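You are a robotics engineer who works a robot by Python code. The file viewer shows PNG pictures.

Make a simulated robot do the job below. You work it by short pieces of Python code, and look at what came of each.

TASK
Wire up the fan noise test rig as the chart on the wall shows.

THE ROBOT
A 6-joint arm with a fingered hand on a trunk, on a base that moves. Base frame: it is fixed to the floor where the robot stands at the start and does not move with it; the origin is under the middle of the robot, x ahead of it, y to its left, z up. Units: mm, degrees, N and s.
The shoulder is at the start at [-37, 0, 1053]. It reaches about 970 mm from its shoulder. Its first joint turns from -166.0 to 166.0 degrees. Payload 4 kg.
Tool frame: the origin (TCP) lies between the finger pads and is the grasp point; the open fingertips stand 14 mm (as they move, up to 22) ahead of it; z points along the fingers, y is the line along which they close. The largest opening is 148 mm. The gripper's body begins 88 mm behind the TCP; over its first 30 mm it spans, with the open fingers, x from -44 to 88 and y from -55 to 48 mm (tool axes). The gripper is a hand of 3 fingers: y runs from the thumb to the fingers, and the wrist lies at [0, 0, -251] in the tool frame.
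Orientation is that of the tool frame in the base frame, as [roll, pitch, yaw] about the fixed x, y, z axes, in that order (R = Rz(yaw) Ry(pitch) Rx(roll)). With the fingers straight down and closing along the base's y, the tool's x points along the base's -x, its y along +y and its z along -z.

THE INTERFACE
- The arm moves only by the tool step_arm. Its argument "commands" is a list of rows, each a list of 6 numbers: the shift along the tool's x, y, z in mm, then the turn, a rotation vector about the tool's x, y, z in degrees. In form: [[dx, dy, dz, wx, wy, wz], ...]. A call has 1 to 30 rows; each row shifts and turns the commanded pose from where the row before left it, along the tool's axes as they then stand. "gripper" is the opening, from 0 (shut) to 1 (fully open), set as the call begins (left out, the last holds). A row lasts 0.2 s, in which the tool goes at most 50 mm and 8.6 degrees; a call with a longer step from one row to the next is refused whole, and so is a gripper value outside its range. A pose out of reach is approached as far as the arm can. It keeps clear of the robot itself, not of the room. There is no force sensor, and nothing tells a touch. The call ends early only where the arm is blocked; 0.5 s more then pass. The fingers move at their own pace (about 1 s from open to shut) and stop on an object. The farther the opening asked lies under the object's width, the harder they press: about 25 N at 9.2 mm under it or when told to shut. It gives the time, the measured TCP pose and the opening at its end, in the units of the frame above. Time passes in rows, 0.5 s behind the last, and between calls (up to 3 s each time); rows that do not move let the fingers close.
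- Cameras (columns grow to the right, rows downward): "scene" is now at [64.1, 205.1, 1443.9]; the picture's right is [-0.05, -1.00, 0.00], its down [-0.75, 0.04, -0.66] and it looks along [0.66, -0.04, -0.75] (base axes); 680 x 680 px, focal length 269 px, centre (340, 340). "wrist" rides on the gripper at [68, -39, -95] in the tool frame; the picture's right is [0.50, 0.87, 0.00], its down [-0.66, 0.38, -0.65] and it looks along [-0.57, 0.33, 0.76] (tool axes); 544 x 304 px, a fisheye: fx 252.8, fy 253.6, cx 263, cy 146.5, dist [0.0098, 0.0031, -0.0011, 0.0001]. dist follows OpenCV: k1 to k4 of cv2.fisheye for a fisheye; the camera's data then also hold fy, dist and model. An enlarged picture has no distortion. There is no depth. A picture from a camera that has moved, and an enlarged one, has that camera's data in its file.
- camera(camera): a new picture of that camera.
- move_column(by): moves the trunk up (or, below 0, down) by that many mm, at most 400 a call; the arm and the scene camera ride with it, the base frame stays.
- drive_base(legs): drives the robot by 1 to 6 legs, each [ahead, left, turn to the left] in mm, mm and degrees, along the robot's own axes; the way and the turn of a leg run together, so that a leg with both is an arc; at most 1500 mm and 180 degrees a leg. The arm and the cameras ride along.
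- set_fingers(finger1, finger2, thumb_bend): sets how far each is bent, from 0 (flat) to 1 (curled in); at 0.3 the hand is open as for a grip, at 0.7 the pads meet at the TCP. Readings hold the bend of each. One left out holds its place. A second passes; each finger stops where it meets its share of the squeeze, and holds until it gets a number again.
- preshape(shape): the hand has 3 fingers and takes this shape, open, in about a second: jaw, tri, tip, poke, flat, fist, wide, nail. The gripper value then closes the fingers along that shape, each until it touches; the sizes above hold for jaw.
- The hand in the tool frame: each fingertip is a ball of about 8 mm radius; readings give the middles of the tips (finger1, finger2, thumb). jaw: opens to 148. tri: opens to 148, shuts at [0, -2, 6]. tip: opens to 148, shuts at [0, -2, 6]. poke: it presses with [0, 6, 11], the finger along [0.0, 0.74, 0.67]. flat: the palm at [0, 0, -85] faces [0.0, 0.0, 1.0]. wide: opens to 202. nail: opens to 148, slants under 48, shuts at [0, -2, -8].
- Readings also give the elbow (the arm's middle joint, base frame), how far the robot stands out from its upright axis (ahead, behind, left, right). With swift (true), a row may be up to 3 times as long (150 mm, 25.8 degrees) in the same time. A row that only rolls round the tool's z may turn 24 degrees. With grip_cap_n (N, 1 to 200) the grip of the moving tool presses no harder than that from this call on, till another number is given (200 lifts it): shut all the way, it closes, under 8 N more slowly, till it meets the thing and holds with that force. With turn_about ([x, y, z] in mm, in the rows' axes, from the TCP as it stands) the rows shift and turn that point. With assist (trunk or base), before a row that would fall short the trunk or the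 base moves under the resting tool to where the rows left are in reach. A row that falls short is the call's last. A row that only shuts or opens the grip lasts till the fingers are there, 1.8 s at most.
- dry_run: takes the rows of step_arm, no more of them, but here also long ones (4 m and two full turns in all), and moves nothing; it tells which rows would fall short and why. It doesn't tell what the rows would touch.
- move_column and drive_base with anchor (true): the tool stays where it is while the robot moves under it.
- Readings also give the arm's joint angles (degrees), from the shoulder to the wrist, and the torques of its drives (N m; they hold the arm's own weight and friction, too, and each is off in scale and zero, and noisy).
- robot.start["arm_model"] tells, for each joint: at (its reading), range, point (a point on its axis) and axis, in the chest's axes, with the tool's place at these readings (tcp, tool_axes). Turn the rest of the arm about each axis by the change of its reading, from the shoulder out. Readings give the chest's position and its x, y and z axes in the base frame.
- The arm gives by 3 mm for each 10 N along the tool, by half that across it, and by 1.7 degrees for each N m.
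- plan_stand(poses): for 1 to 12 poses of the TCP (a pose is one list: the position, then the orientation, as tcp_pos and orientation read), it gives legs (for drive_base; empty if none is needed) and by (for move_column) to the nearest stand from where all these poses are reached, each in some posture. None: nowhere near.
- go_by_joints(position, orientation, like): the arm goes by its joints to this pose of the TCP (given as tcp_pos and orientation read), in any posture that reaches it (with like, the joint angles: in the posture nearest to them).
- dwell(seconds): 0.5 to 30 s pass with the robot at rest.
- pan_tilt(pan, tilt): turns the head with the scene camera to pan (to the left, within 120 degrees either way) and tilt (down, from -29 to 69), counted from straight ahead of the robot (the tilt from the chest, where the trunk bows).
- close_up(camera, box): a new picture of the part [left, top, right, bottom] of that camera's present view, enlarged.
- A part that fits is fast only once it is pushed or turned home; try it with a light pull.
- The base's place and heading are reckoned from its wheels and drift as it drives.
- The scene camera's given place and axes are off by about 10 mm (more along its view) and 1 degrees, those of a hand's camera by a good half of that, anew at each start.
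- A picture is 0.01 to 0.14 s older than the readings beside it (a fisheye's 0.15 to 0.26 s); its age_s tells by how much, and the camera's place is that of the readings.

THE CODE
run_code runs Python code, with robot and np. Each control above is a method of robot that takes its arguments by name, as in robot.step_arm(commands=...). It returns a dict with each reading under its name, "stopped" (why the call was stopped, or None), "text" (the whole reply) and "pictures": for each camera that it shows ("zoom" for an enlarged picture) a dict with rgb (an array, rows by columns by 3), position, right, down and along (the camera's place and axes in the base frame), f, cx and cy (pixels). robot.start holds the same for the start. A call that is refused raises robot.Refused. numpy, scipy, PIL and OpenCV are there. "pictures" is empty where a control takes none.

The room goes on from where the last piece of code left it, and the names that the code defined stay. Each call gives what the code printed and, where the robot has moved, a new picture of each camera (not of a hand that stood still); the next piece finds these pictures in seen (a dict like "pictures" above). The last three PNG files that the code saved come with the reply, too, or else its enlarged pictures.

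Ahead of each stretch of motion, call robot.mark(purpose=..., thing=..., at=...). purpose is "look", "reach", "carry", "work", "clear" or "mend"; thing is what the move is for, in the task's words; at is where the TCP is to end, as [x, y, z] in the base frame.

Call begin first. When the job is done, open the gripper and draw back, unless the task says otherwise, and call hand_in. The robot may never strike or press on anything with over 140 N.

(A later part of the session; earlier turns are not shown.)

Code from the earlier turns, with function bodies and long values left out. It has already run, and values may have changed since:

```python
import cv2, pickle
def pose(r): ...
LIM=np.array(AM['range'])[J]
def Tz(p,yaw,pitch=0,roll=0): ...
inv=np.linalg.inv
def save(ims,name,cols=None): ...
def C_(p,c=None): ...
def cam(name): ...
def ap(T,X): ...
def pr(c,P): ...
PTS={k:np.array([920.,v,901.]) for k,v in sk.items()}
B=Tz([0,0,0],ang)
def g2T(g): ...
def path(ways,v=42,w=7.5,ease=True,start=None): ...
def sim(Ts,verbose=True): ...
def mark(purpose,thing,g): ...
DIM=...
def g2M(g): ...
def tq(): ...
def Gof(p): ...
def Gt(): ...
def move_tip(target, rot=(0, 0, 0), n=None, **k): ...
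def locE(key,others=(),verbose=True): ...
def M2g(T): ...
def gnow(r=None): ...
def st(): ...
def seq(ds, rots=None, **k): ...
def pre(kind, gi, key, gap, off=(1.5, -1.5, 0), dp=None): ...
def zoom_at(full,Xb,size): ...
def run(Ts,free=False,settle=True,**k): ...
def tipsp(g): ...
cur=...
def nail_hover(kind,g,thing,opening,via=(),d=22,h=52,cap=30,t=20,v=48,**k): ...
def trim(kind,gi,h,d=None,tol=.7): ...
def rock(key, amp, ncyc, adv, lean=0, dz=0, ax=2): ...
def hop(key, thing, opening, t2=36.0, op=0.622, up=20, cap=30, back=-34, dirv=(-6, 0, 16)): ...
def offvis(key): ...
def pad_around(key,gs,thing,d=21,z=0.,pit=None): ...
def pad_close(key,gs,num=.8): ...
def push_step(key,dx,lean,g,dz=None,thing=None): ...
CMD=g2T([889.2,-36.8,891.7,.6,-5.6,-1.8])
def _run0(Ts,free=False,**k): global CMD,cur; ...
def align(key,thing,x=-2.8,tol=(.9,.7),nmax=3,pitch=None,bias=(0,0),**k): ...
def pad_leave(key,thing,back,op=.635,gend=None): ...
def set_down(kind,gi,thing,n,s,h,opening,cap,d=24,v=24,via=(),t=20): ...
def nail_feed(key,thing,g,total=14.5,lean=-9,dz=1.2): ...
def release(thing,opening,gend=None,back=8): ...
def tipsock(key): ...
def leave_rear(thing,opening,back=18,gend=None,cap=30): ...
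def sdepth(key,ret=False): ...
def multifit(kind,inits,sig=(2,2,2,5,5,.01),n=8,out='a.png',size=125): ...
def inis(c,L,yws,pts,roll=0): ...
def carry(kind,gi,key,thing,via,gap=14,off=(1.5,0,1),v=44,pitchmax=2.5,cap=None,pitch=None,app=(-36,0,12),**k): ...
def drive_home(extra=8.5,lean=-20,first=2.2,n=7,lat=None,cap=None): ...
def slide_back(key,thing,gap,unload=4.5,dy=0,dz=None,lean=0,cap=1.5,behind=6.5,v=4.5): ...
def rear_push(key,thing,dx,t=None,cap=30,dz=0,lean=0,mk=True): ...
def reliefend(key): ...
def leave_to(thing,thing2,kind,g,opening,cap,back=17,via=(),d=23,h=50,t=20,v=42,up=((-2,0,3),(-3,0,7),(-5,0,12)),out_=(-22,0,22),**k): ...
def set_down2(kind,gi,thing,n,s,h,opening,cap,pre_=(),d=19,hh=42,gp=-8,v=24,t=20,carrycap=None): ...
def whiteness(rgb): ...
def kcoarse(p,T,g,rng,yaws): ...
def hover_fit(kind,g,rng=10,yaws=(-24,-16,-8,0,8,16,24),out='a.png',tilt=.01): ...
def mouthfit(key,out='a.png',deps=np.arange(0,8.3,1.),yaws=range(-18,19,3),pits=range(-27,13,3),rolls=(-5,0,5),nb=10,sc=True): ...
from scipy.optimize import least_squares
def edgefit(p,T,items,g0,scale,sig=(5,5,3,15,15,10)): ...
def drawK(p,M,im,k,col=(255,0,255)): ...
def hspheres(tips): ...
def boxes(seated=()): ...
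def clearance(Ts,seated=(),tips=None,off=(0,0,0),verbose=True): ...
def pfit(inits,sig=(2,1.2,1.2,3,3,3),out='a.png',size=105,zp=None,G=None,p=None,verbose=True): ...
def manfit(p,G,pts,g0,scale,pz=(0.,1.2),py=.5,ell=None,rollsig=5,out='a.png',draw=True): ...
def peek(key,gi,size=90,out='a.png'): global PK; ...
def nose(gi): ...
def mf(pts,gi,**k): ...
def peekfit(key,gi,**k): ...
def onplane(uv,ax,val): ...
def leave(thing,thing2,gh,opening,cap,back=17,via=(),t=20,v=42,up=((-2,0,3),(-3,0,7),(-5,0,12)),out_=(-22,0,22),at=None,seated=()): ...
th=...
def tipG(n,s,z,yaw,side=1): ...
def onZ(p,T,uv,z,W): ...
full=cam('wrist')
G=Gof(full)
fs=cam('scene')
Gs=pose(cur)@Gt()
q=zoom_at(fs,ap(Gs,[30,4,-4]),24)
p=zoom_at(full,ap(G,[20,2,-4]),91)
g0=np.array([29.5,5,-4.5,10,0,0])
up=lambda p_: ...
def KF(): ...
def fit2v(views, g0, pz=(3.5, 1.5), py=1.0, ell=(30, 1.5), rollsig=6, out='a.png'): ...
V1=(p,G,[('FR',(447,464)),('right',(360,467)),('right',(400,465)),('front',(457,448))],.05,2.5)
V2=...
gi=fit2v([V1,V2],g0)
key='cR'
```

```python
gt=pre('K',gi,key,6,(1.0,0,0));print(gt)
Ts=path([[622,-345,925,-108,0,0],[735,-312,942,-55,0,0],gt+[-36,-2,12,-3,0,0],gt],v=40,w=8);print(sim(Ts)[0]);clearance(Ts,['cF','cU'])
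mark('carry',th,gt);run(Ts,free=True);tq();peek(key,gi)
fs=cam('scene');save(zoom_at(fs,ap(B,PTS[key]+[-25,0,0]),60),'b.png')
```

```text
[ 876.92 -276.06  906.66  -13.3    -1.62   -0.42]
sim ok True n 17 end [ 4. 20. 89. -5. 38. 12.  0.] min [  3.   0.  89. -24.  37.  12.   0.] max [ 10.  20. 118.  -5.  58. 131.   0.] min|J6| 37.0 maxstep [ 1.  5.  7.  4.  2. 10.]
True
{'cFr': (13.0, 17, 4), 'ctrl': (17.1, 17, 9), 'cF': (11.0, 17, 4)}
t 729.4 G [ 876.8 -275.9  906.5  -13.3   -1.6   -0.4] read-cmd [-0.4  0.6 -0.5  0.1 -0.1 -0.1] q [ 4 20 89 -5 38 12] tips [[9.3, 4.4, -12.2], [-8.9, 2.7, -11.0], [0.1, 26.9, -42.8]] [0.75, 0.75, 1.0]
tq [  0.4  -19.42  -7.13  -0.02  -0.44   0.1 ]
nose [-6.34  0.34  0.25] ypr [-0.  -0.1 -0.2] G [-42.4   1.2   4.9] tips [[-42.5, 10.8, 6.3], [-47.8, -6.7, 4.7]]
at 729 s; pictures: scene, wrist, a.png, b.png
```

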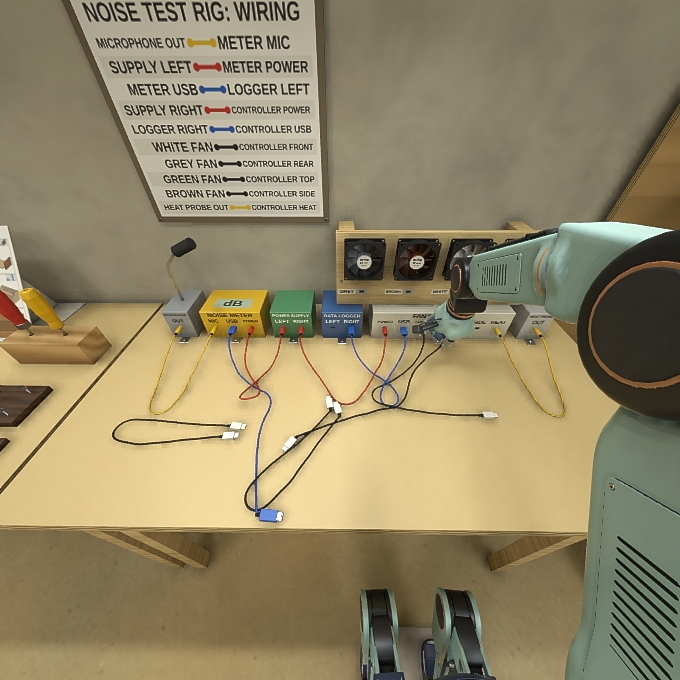

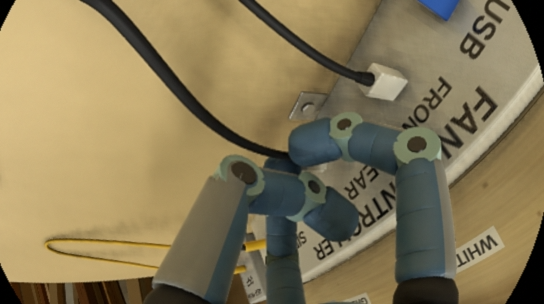

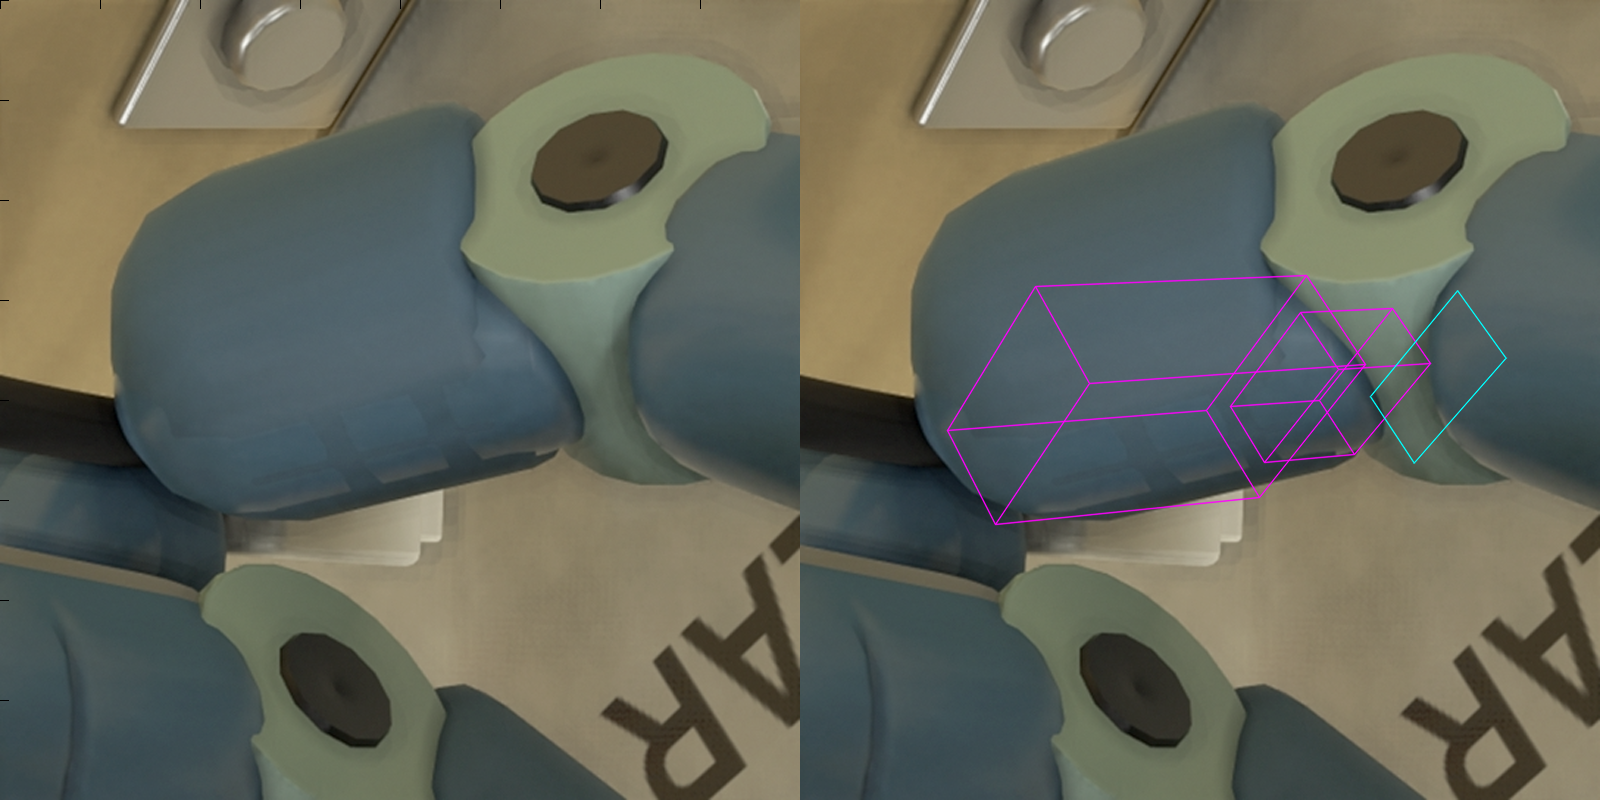

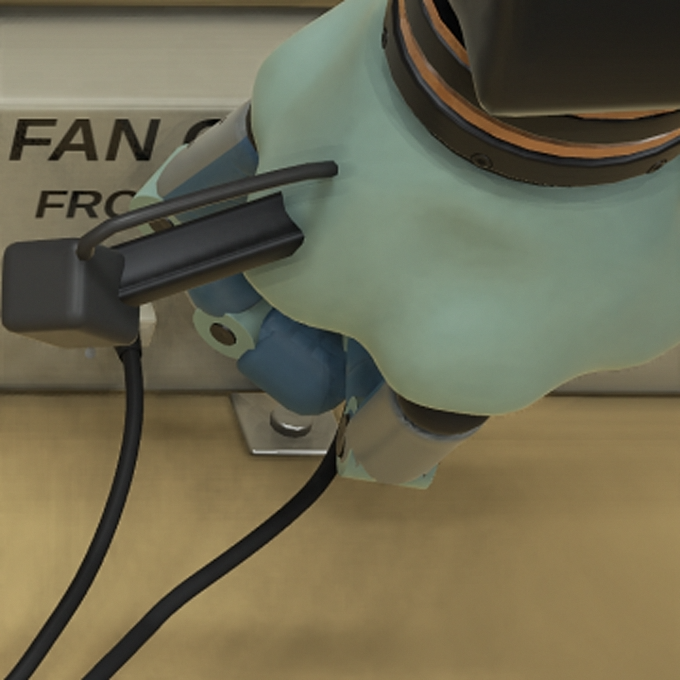

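```python
p=PK['p'];k=p['rgb'].shape[0]/800
c=p['rgb'][int(440*k):int(620*k),int(190*k):int(490*k)].astype(float);c=np.clip((c-40)*1.6,0,255).astype('u1');save(cv2.resize(c,(1200,720),interpolation=cv2.INTER_CUBIC),'b.png')
pts=[('FR',(419,565)),('PR',(442,541)),('right',(300,563)),('right',(240,559)),('front',(421,545)),('pfront',(442,495)),('pright',(425,542))]
for g0 in([24,-3,-14,-10,25,0],[26,0,-5,0,0,-35],[26,0,-5,0,0,35],[24,3,-14,10,25,-30],[24,-6,0,-15,-15,30]):
    g=fit2v([(p,PK['G'],pts,.05,2.)],np.array(g0,float),pz=(3.5,2),py=1.,ell=(29.5,1.5),rollsig=60,out='a.png')
```

```text
g [ 26.4  -5.4  -7.  -14.   13.5 -57.7] sd [1.2 0.8 0.7 1.  0.6 2.2] nose sd [1.17 0.74 0.68] shift [ 0. -0.] res 2.3 [[-32.5, 3.1, 6.7], [-28.9, -5.7, -8.9]]
g [ 26.4  -5.4  -7.  -14.   13.5 -57.7] sd [1.2 0.8 0.7 1.  0.6 2.2] nose sd [1.17 0.74 0.68] shift [ 0. -0.] res 2.3 [[-32.5, 3.1, 6.7], [-28.9, -5.7, -8.9]]
g [ 37.   -7.    1.9 -19.1  21.5  95.4] sd [1.1 0.8 0.6 0.9 0.4 2.1] nose sd [1.12 0.8  0.64] shift [0. 0.] res 15.6 [[-39.3, -16.1, -1.0], [-34.2, -14.3, 16.5]]
g [ 26.4  -5.4  -7.  -14.   13.5 -57.7] sd [1.2 0.8 0.7 1.  0.6 2.2] nose sd [1.17 0.74 0.68] shift [ 0. -0.] res 2.3 [[-32.5, 3.1, 6.7], [-28.9, -5.7, -8.9]]
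g [ 26.4  -5.4  -7.  -14.   13.5 -57.7] sd [1.2 0.8 0.7 1.  0.6 2.2] nose sd [1.17 0.74 0.68] shift [ 0. -0.] res 2.3 [[-32.5, 3.1, 6.7], [-28.9, -5.7, -8.9]]
at 729 s; pictures: b.png, a.png
```

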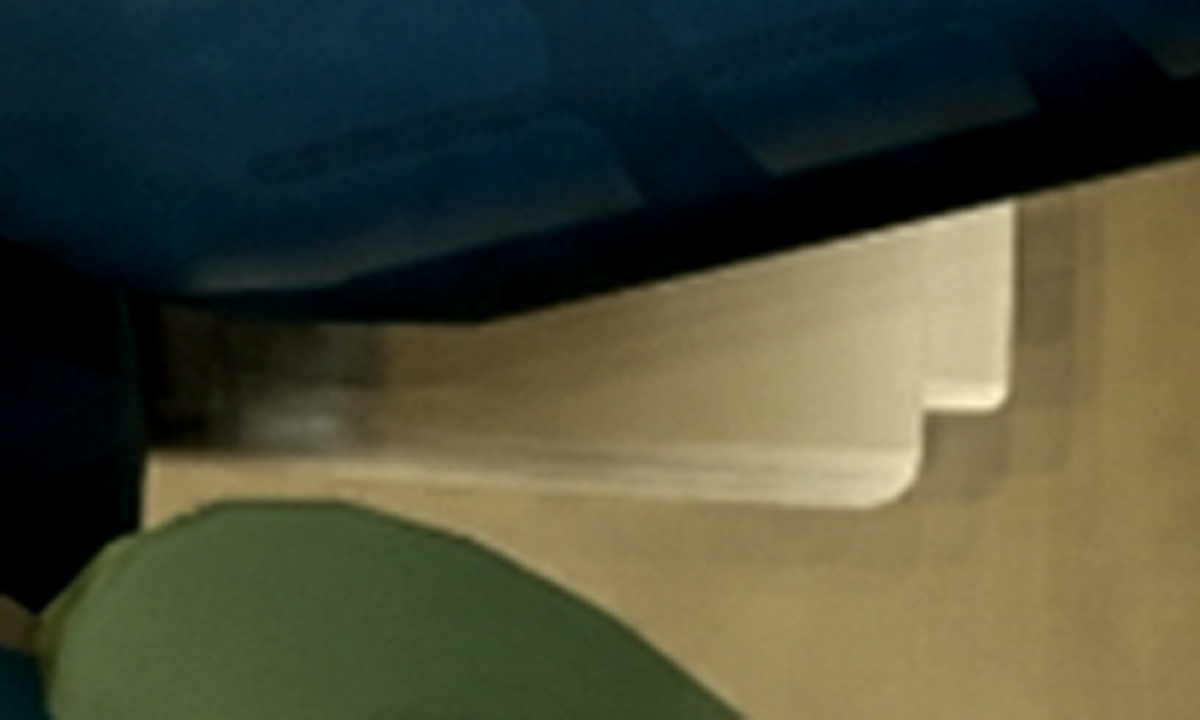

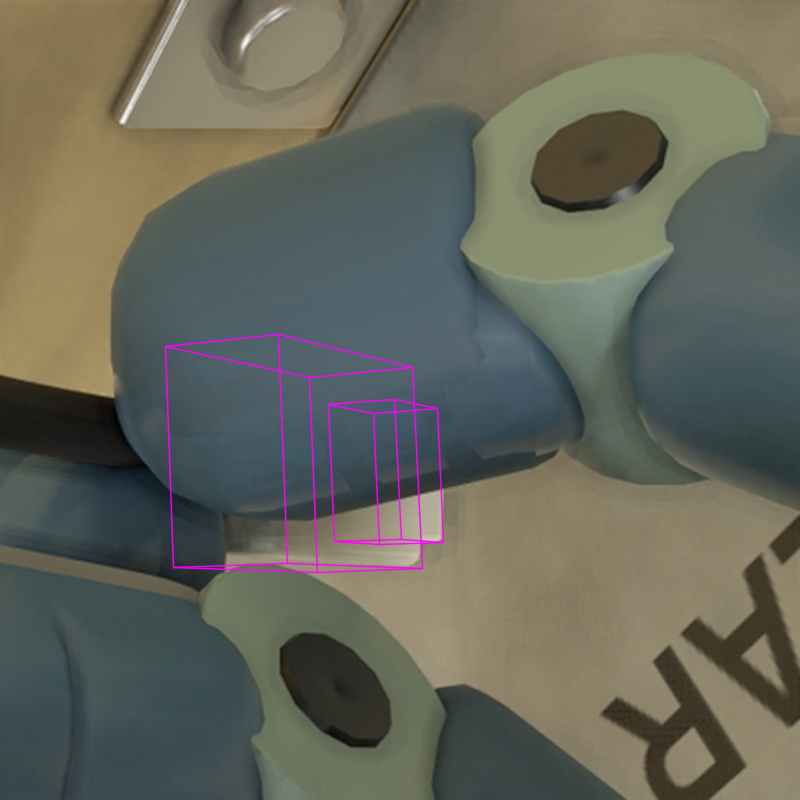

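```python
gi=g.copy();nose(gi)
def tableclear(Ts,tips=None):
    S=hspheres(cur['fingertips'] if tips is None else tips)
    ex=[(r*np.cos(a),r*np.sin(a),z,6) for z,r in((-92,44),(-136,46),(-190,44),(-251,55)) for a in np.arange(0,6.28,.4)]+[(68,-39,-95,24)]
    S=np.r_[S,ex];m=[(ap(inv(B)@T,S[:,:3])[:,2]-S[:,3]-861.3) for T in Ts];i=np.argmin([x.min() for x in m]);print('table clearance',m[i].min().round(1),i,m[i].argmin())
gt=pre('K',gi,key,6,(0.5,0,0));print(gt)
Ts=path([gt],v=20,w=8);sim(Ts);clearance(Ts,['cF','cU','cH']);tableclear(Ts)
for gap in(0,-3,-5):
    g_=pre('K',gi,key,gap,(0,0,0));clearance([g2T(g_)],['cF','cU','cH'])
print(LIM, ap(inv(B)@g2T(gt),[0,0,-251]))
```

```text
nose [-10.65 -13.92  -2.84] ypr [-27.3  11.6 -57.9] G [-42.4   1.2   4.9] tips [[-42.5, 10.8, 6.3], [-47.8, -6.7, 4.7]]
[ 877.48 -277.97  901.2    -3.76  -18.95   56.71]
sim ok True n 9 end [ 26.  34.  91.  85.  71. -74.   0.] min [  4.  19.  89.  -5.  32. -74.   0.] max [26. 34. 97. 85. 71. 12.  0.] min|J6| 32.0 maxstep [ 3.  4.  3. 19.  8. 19.]
{'ctrl': (17.1, 0, 9), 'cF': (11.0, 0, 4), 'cFr': (12.9, 0, 4)}
table clearance 13.6 9 15
{'ctrl': (16.6, 0, 14)}
{'ctrl': (13.6, 0, 14)}
{'ctrl': (11.6, 0, 14)}
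[[-164.  164.]
 [ -84.  118.]
 [   2.  147.]
 [-164.  164.]
 [-115.  115.]
 [-172.  172.]] [ 742.16 -457.09  989.08]
at 729 s; pictures: none, as the robot has not moved
```

```python
gt=pre('K',gi,key,8,(0.5,0,0));Ts=path([gt],v=20,w=7);mark('carry',th,gt)
run([CMD]+Ts,grip_cap_n=22,free=True);tq();peek(key,gi)
fs=cam('scene');q=zoom_at(fs,ap(B,PTS[key]+[-20,0,0]),30);save(up(q),'b.png')
```

```text
t 732.1 G [ 875.6 -277.9  900.6   -3.8  -19.    56.7] read-cmd [ 0.5  0.3 -1.9 -0.1 -0.2  0.1] q [ 26  34  91  85  72 -75] tips [[7.9, 3.4, -11.9], [-8.4, 2.2, -11.9], [-0.1, 27.8, -42.7]] [0.75, 0.75, 1.0]
tq [  2.02 -20.58  -6.2    0.78   0.75   0.05]
nose [-7.33  0.81 -0.06] ypr [-0.3  0.1 -0.4] G [-43.3  -0.1  -0.7] tips [[-48.3, 3.9, 5.0], [-45.5, -5.0, -8.4]]
at 732 s; pictures: scene, wrist, a.png, b.png
```

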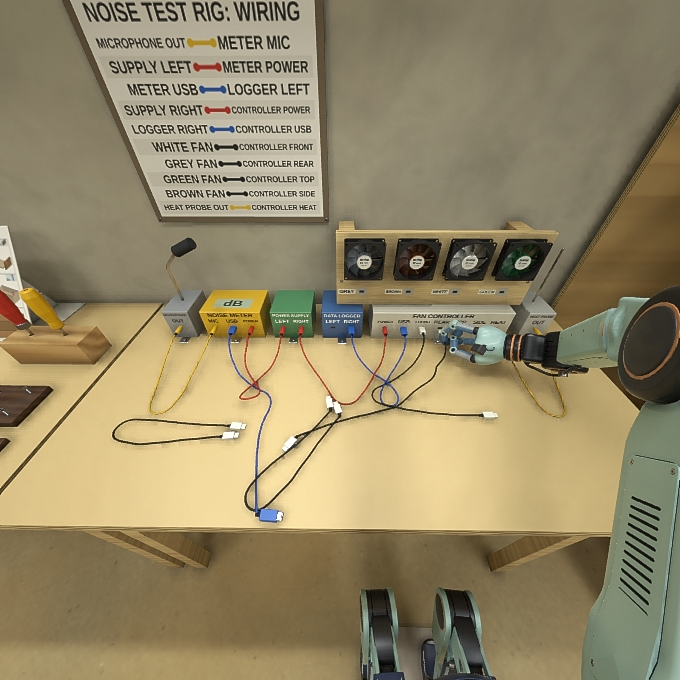

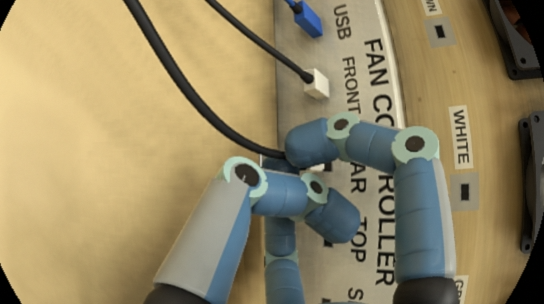

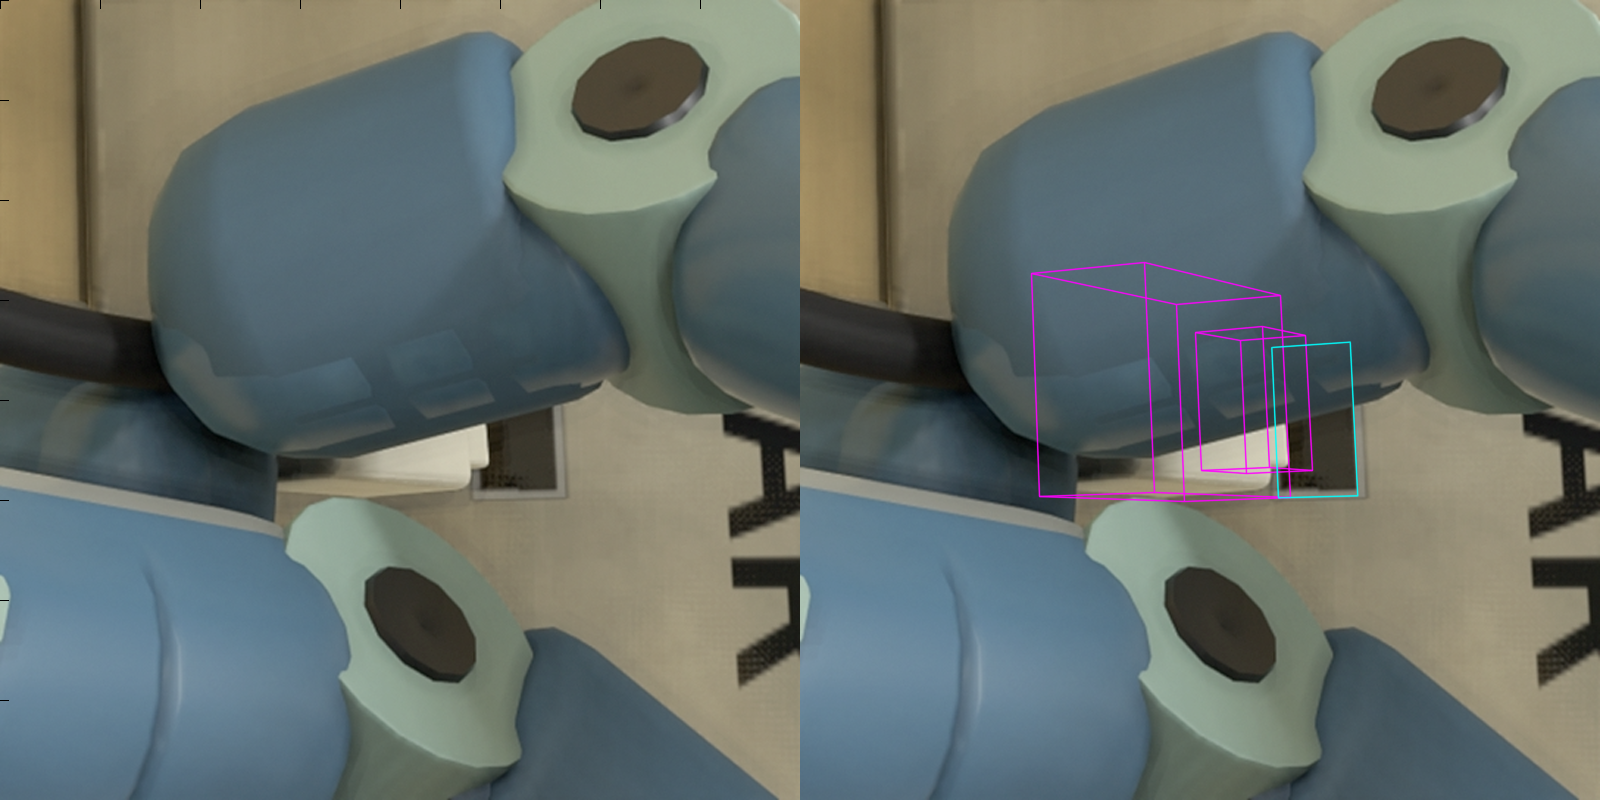

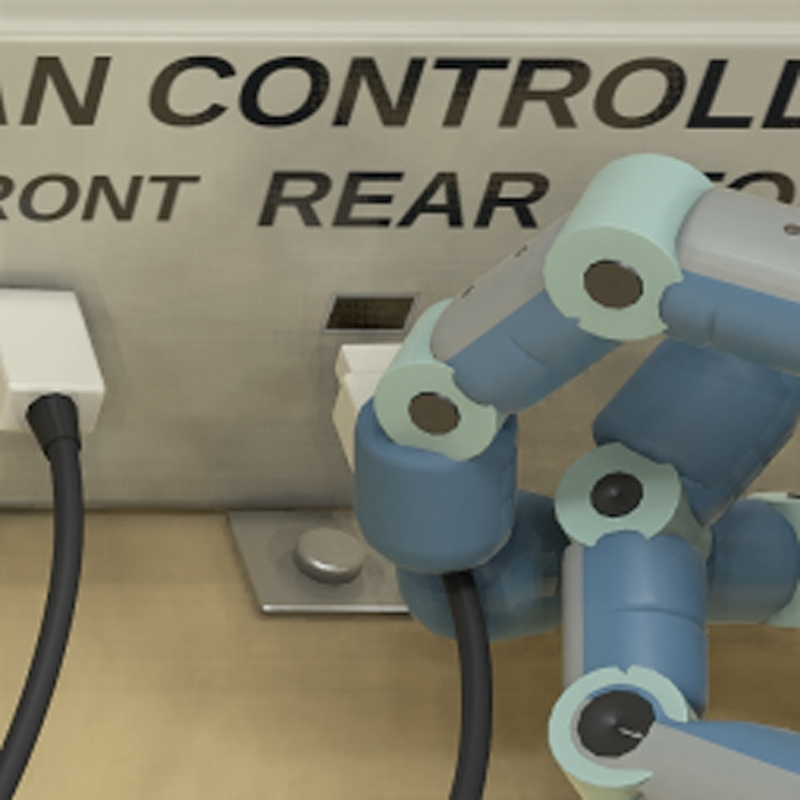

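```python
q=zoom_at(fs,ap(B,PTS[key]+[-8,2,0]),16);p=zoom_at(PK['full'],ap(PK['G']@g2M(gi),[0,-4,0]),40)
print(q['rgb'].shape,p['rgb'].shape)
def ticks(im):
    im=im.copy()
    for v in range(0,800,50):
        l=14 if v%100==0 else 6
        for a,b in(((v,0),(v,l)),((0,v),(l,v)),((v,799),(v,799-l)),((799,v),(799-l,v))):cv2.line(im,a,b,(255,0,0),1)
    return im
save([ticks(up(p)),ticks(up(q))],'a.png')
```

```text
(680, 680, 3) (544, 544, 3)
at 732 s; pictures: a.png
```

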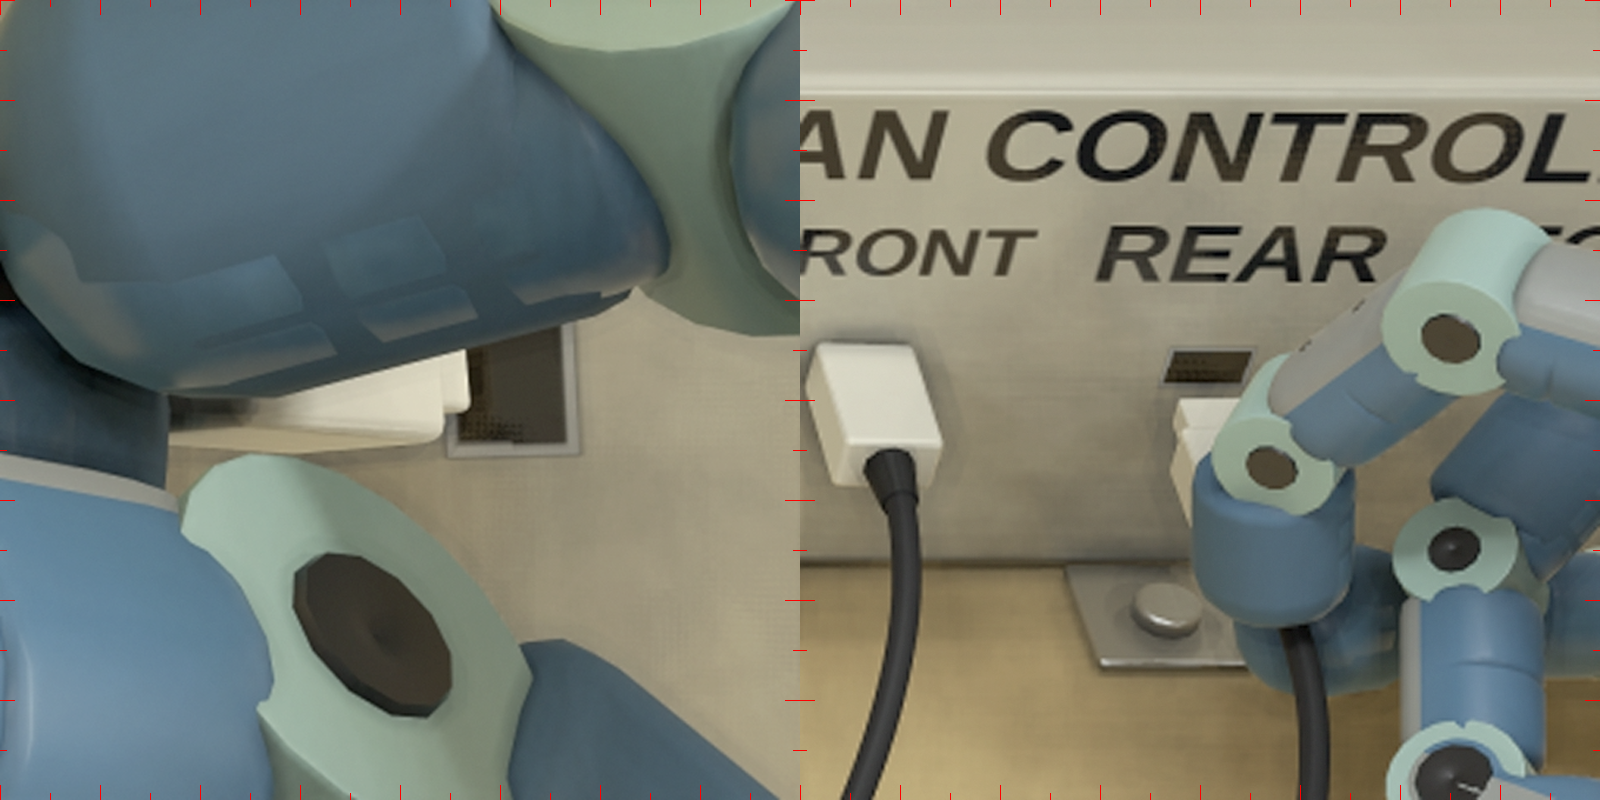

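```python
def shiftto(p,T,X,uv):
    # T moved sideways so that its point X shows at uv (800 px picture)
    c=C_(p);k=800/p['rgb'].shape[0];s=least_squares(lambda a:pr(c,ap(T,X)+a[0]*c['right']+a[1]*c['down'])*k-np.array(uv,float),[0.,0.]).x;T=T.copy();T[:3,3]+=s[0]*c['right']+s[1]*c['down'];print('shift',s.round(2));return T
Ts_=shiftto(q,B,PTS[key],(408,366.5))
Tw=B@inv(PK['E']);c=C_(p)
for uv in((566,443),(457,443),(581,455),(447,456)):
    print(least_squares(lambda a:pr(c,ap(Tw,PTS[key]+[0,*a]))*800/544-uv,[0.,0.]).x.round(2),end=' ')
c=C_(q)
for uv in((375,351),(451,351),(440,382),(366,382)):
    print(least_squares(lambda a:pr(c,ap(Ts_,PTS[key]+[0,*a]))*800/680-uv,[0.,0.]).x.round(2),end=' ')
V1=(p,PK['G'],[('FR',(445,432)),('PR',(470,411)),('right',(300,430)),('front',(443,390)),('pfront',(468,360)),('pright',(450,412))],.05,3.)
V2=(q,Ts_@PK['GB'],[('PL',(381,399)),('pfront',(430,399)),('FL',(378,431))],.3,2.)
g=fit2v([V1,V2],gi,pz=(-1.5,2.5),py=2.,ell=(30.5,2),rollsig=90);nose(g)
```

```text
shift [1.14 0.36]
[-5.43  3.11] [-5.26 -2.98] [-6.08  3.9 ] [-5.96 -3.58] [5.42 2.85] [-5.43  2.91] [-5.31 -2.87] [ 5.32 -2.92] g [ 25.4  -6.4  -7.8 -16.1  14.  -63.2] sd [0.5 0.4 0.3 0.7 0.5 1.5] nose sd [0.52 0.39 0.31] shift [ 0.   0.  -0.1  0.2] res 3.3 [[-32.5, 1.8, 5.6], [-29.1, -5.8, -8.5]]
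nose [-7.88  0.9  -1.87] ypr [-0.9  2.1 -5.4] G [-43.3  -0.1  -0.7] tips [[-48.3, 3.9, 5.0], [-45.5, -5.0, -8.4]]
at 732 s; pictures: a.png
```

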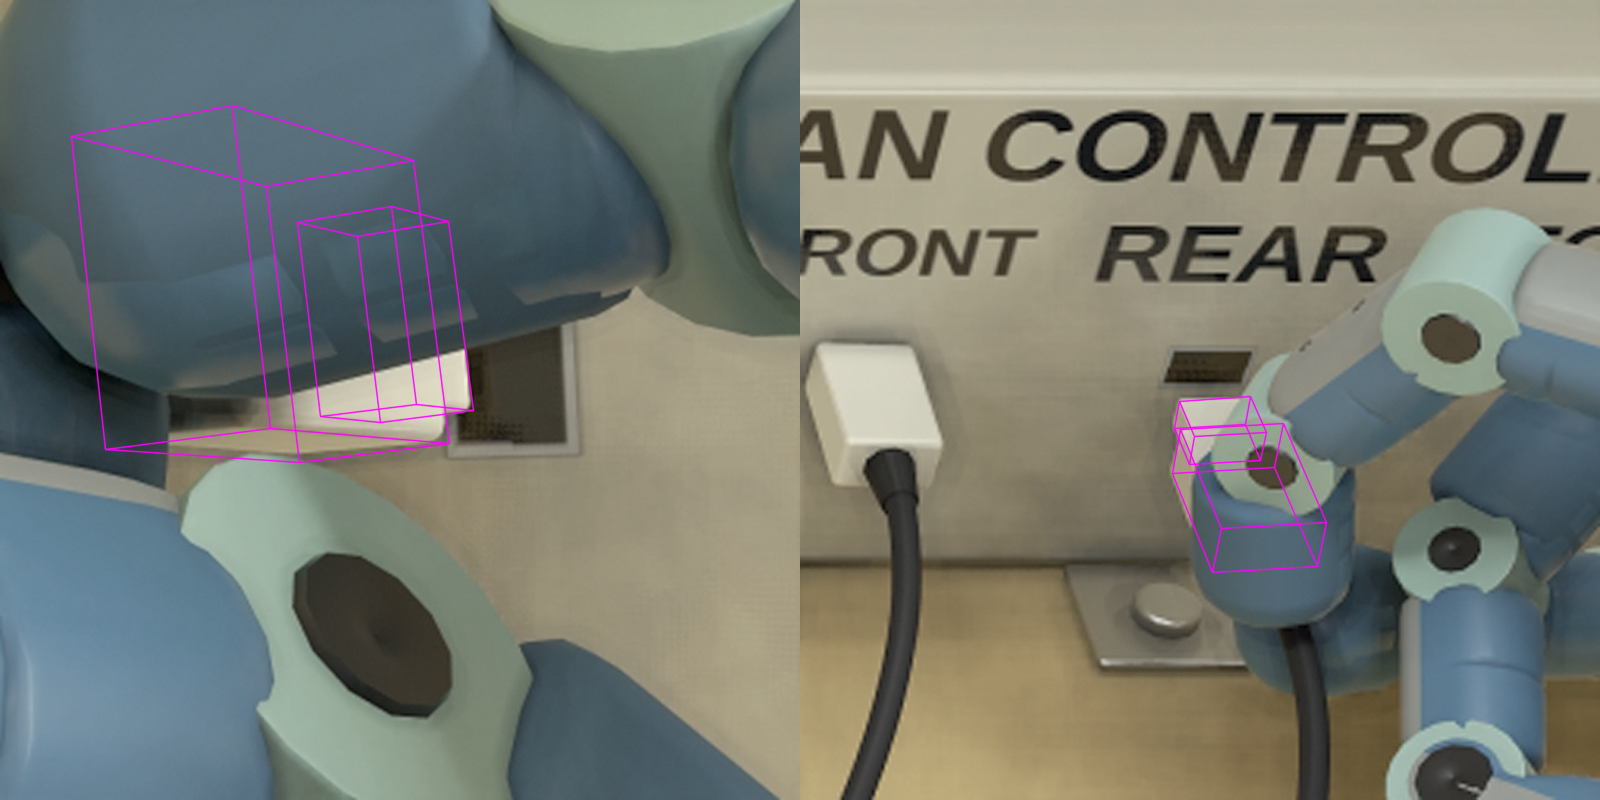

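```python
V1=(p,PK['G'],[('FR',(446,440)),('PR',(471,412)),('right',(320,451)),('right',(400,445)),('front',(443,390)),('pfront',(468,360)),('pright',(450,413))],.05,2.5)
V2=(q,Ts_@PK['GB'],[('PL',(381,398.5)),('pfront',(430,398.5)),('FL',(377,431))],.3,1.2)
g=fit2v([V1,V2],g,pz=(-1.5,2.5),py=2.,ell=(30.5,2),rollsig=90);nose(g)
```

```text
g [ 25.8  -6.7  -7.8 -15.1  15.4 -62.1] sd [0.5 0.4 0.3 0.6 0.4 1. ] nose sd [0.48 0.35 0.28] shift [ 0.   0.  -0.2  0.3] res 3.4 [[-32.8, 3.1, 5.8], [-29.7, -4.8, -8.2]]
nose [-7.45  0.96 -2.  ] ypr [ 0.8  2.1 -4.5] G [-43.3  -0.1  -0.7] tips [[-48.3, 3.9, 5.0], [-45.5, -5.0, -8.4]]
at 732 s; pictures: a.png
```

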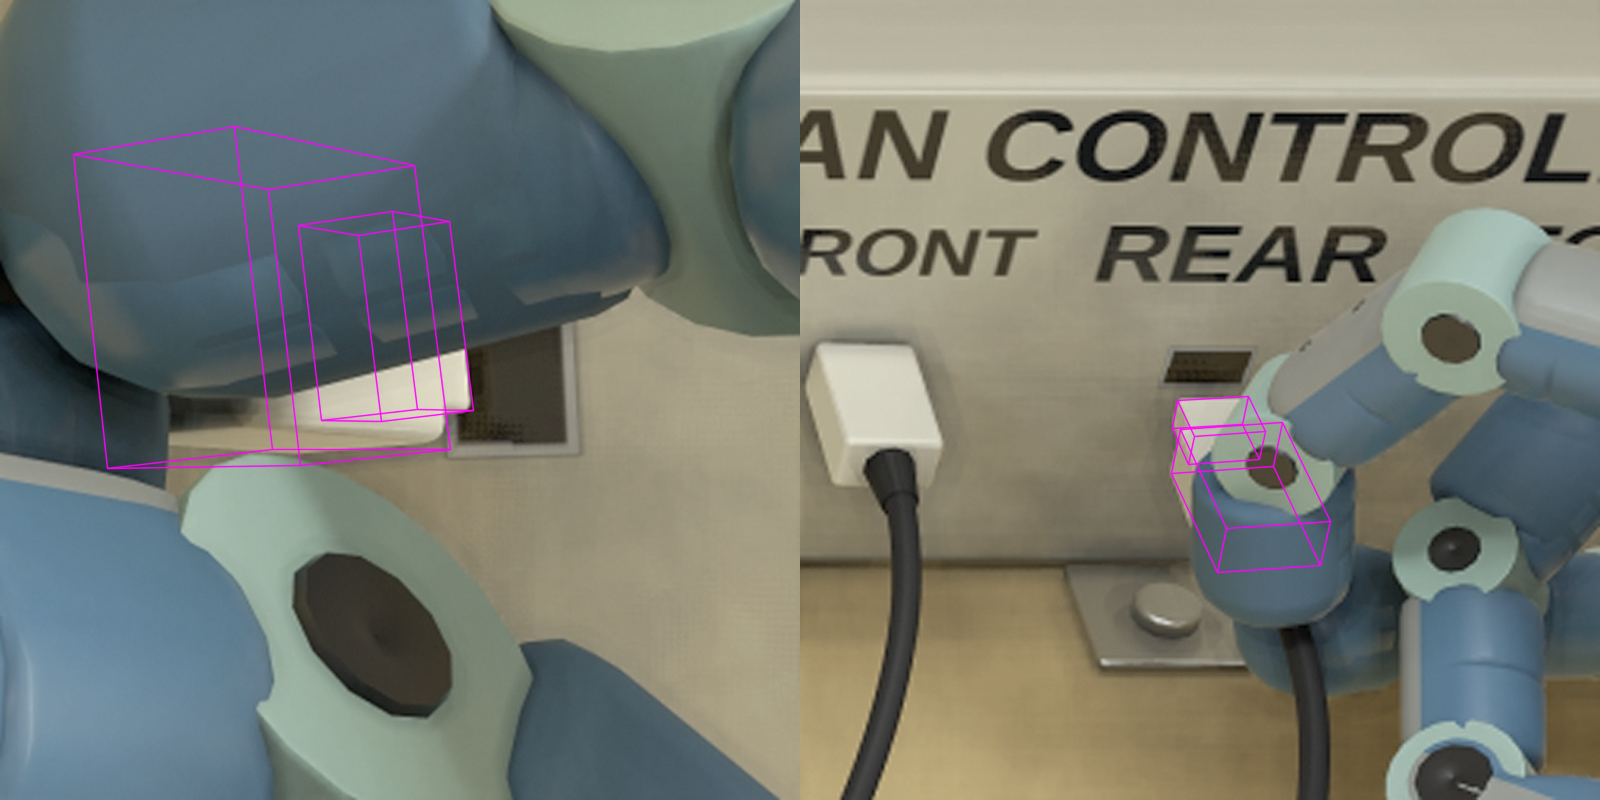

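```python
gi=g.copy()
def peek2(key,gi,out='a.png'):
    global PK,V_w,V_s
    full,E,fd=locE(key,verbose=False);G=Gof(full);GB=E@inv(B)@G;p=zoom_at(full,ap(G@g2M(gi),[-3,-3,0]),91);PK=dict(p=p,G=G,GB=GB,key=key,full=full,E=E)
    fs=cam('scene');q=zoom_at(fs,ap(B,PTS[key]+[-8,2,0]),16);PK['q']=q;im=up(p);c=C_(p)
    im2=drawK(p,G@g2M(gi),im.copy(),800/544);u=pr(c,ap(B@inv(E),PTS[key]+np.array([[0,-5.35,-2.9],[0,5.35,-2.9],[0,5.35,2.9],[0,-5.35,2.9]])))*800/544;cv2.polylines(im2,[(u*16).astype('i4')],True,(0,255,255),1,cv2.LINE_AA,4)
    save([ticks(im),ticks(up(q))],out);save(im2,'b.png');nose(gi)
mark('carry',th,gnow()+[5.3,-.9,2,0,0,0]);move_tip([-2.2,0,0.1],(1.5,-1.5,0),n=2);tq();peek2(key,gi)
```

```text
move [ 5.23 -0.98  1.13]
t 733.0 G [ 880.9 -278.9  901.7   -4.4  -20.4   58.4] read-cmd [-1.6 -1.2  0.9  0.1 -0.  -0.1] q [ 26  36  90  86  73 -76] tips [[7.9, 3.4, -11.9], [-8.4, 2.2, -11.9], [-0.1, 27.8, -42.7]] [0.75, 0.75, 1.0]
tq [  1.65 -21.52  -5.78   0.84   0.59   0.04]
nose [-2.46 -0.43  0.55] ypr [ 1.1  0.3 -2.8] G [-38.4  -1.7   0.8] tips [[-43.5, 2.1, 6.4], [-40.3, -6.4, -7.2]]
at 733 s; pictures: scene, wrist, a.png, b.png
```

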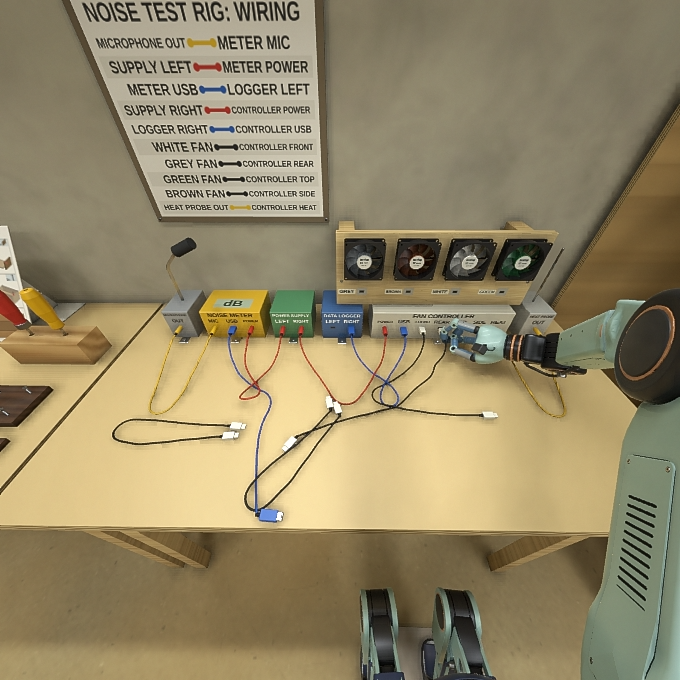

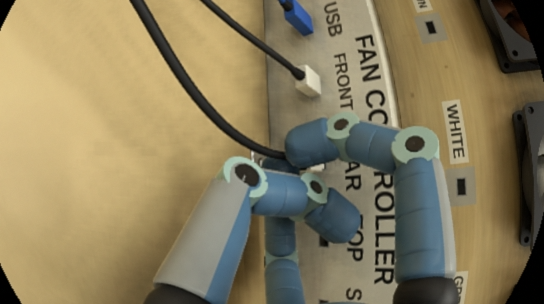

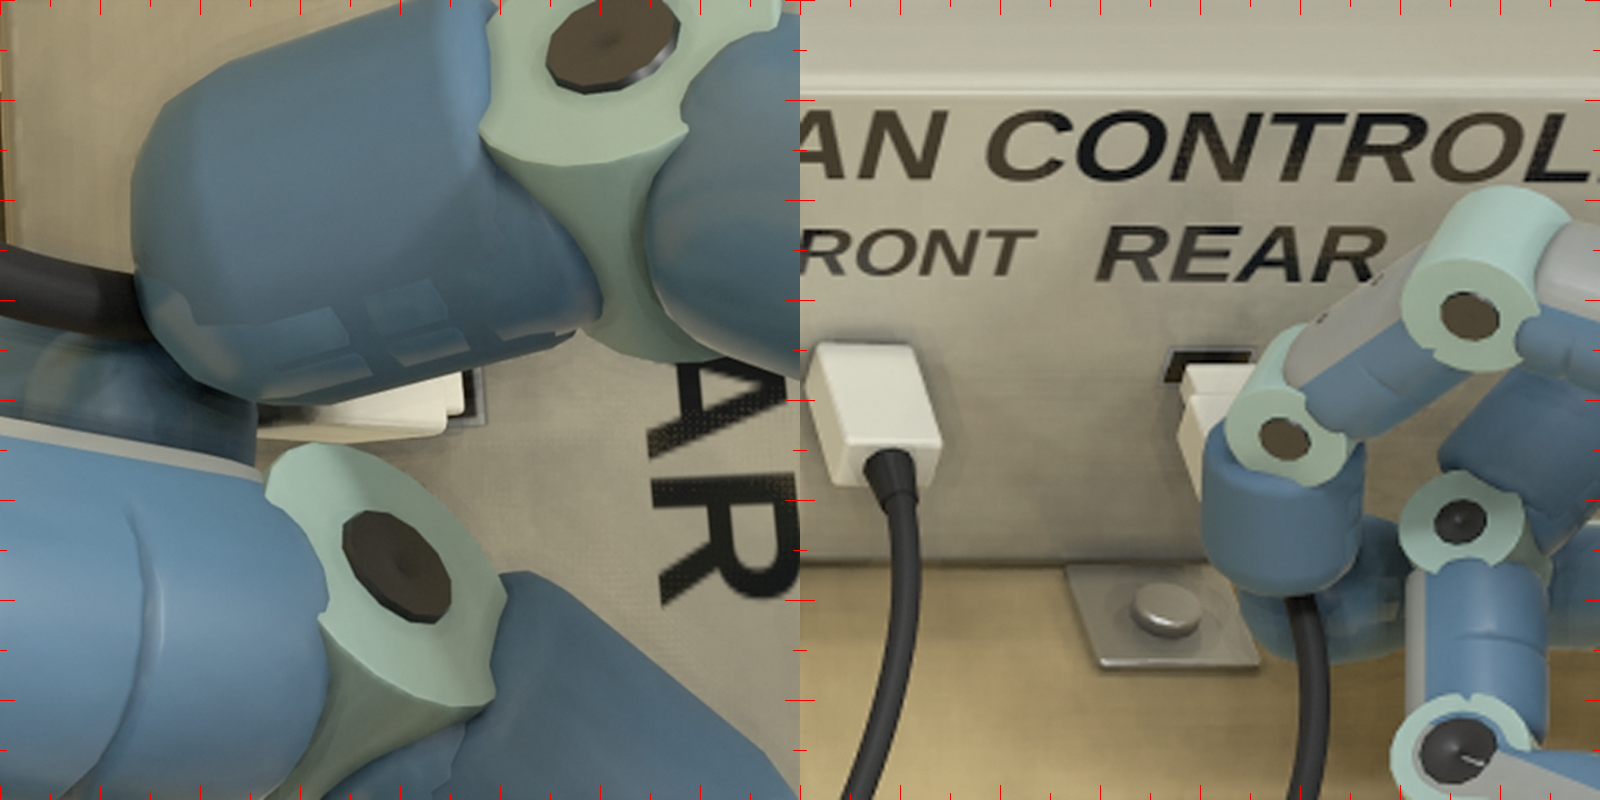

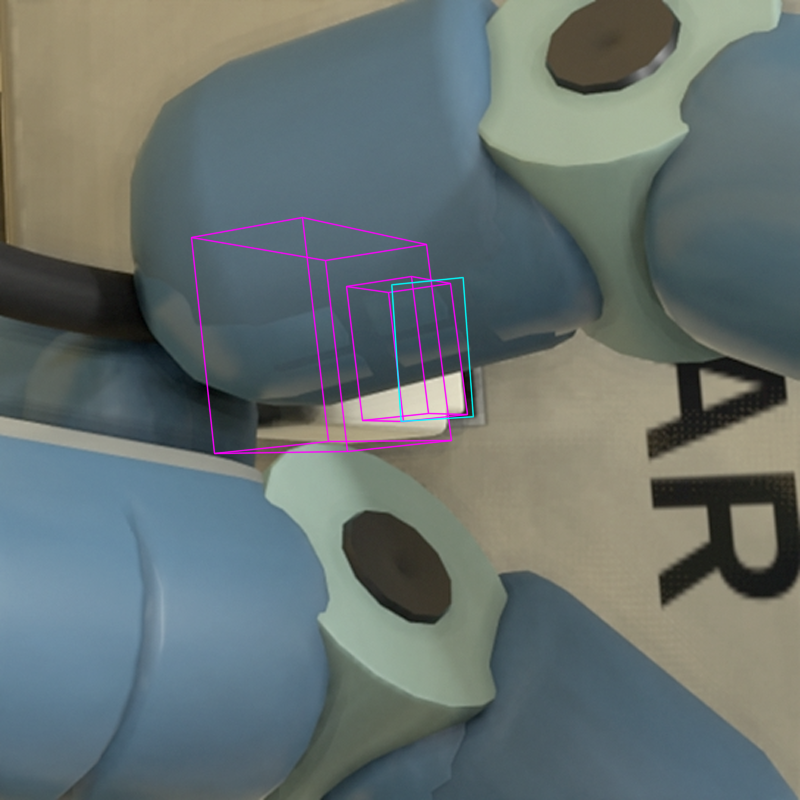

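```python
mark('work',th,gnow()+[14,0,0,0,0,0]);seq([[1.4,.35,-.45],[1.8,.05,-.05],[1.8,0,0]]);tq();peek2(key,gi)
```

```text
t 734.1 G [ 885.9 -278.5  901.2   -4.4  -20.4   58.4] read-cmd [-1.1 -0.7 -2.2  0.1 -0.  -0.1] q [ 26  36  89  86  73 -75] tips [[9.7, 2.9, -12.2], [-8.4, 2.2, -11.9], [-0.1, 27.8, -42.7]] [0.75, 0.75, 1.0]
tq [  1.34 -21.98  -6.36   1.11   0.5    0.04]
nose [ 1.95  0.28 -0.42] ypr [ 1.   0.4 -2.8] G [-34.   -0.9  -0.2] tips [[-40.1, 3.9, 6.8], [-35.9, -5.6, -8.1]]
at 734 s; pictures: scene, wrist, a.png, b.png
```

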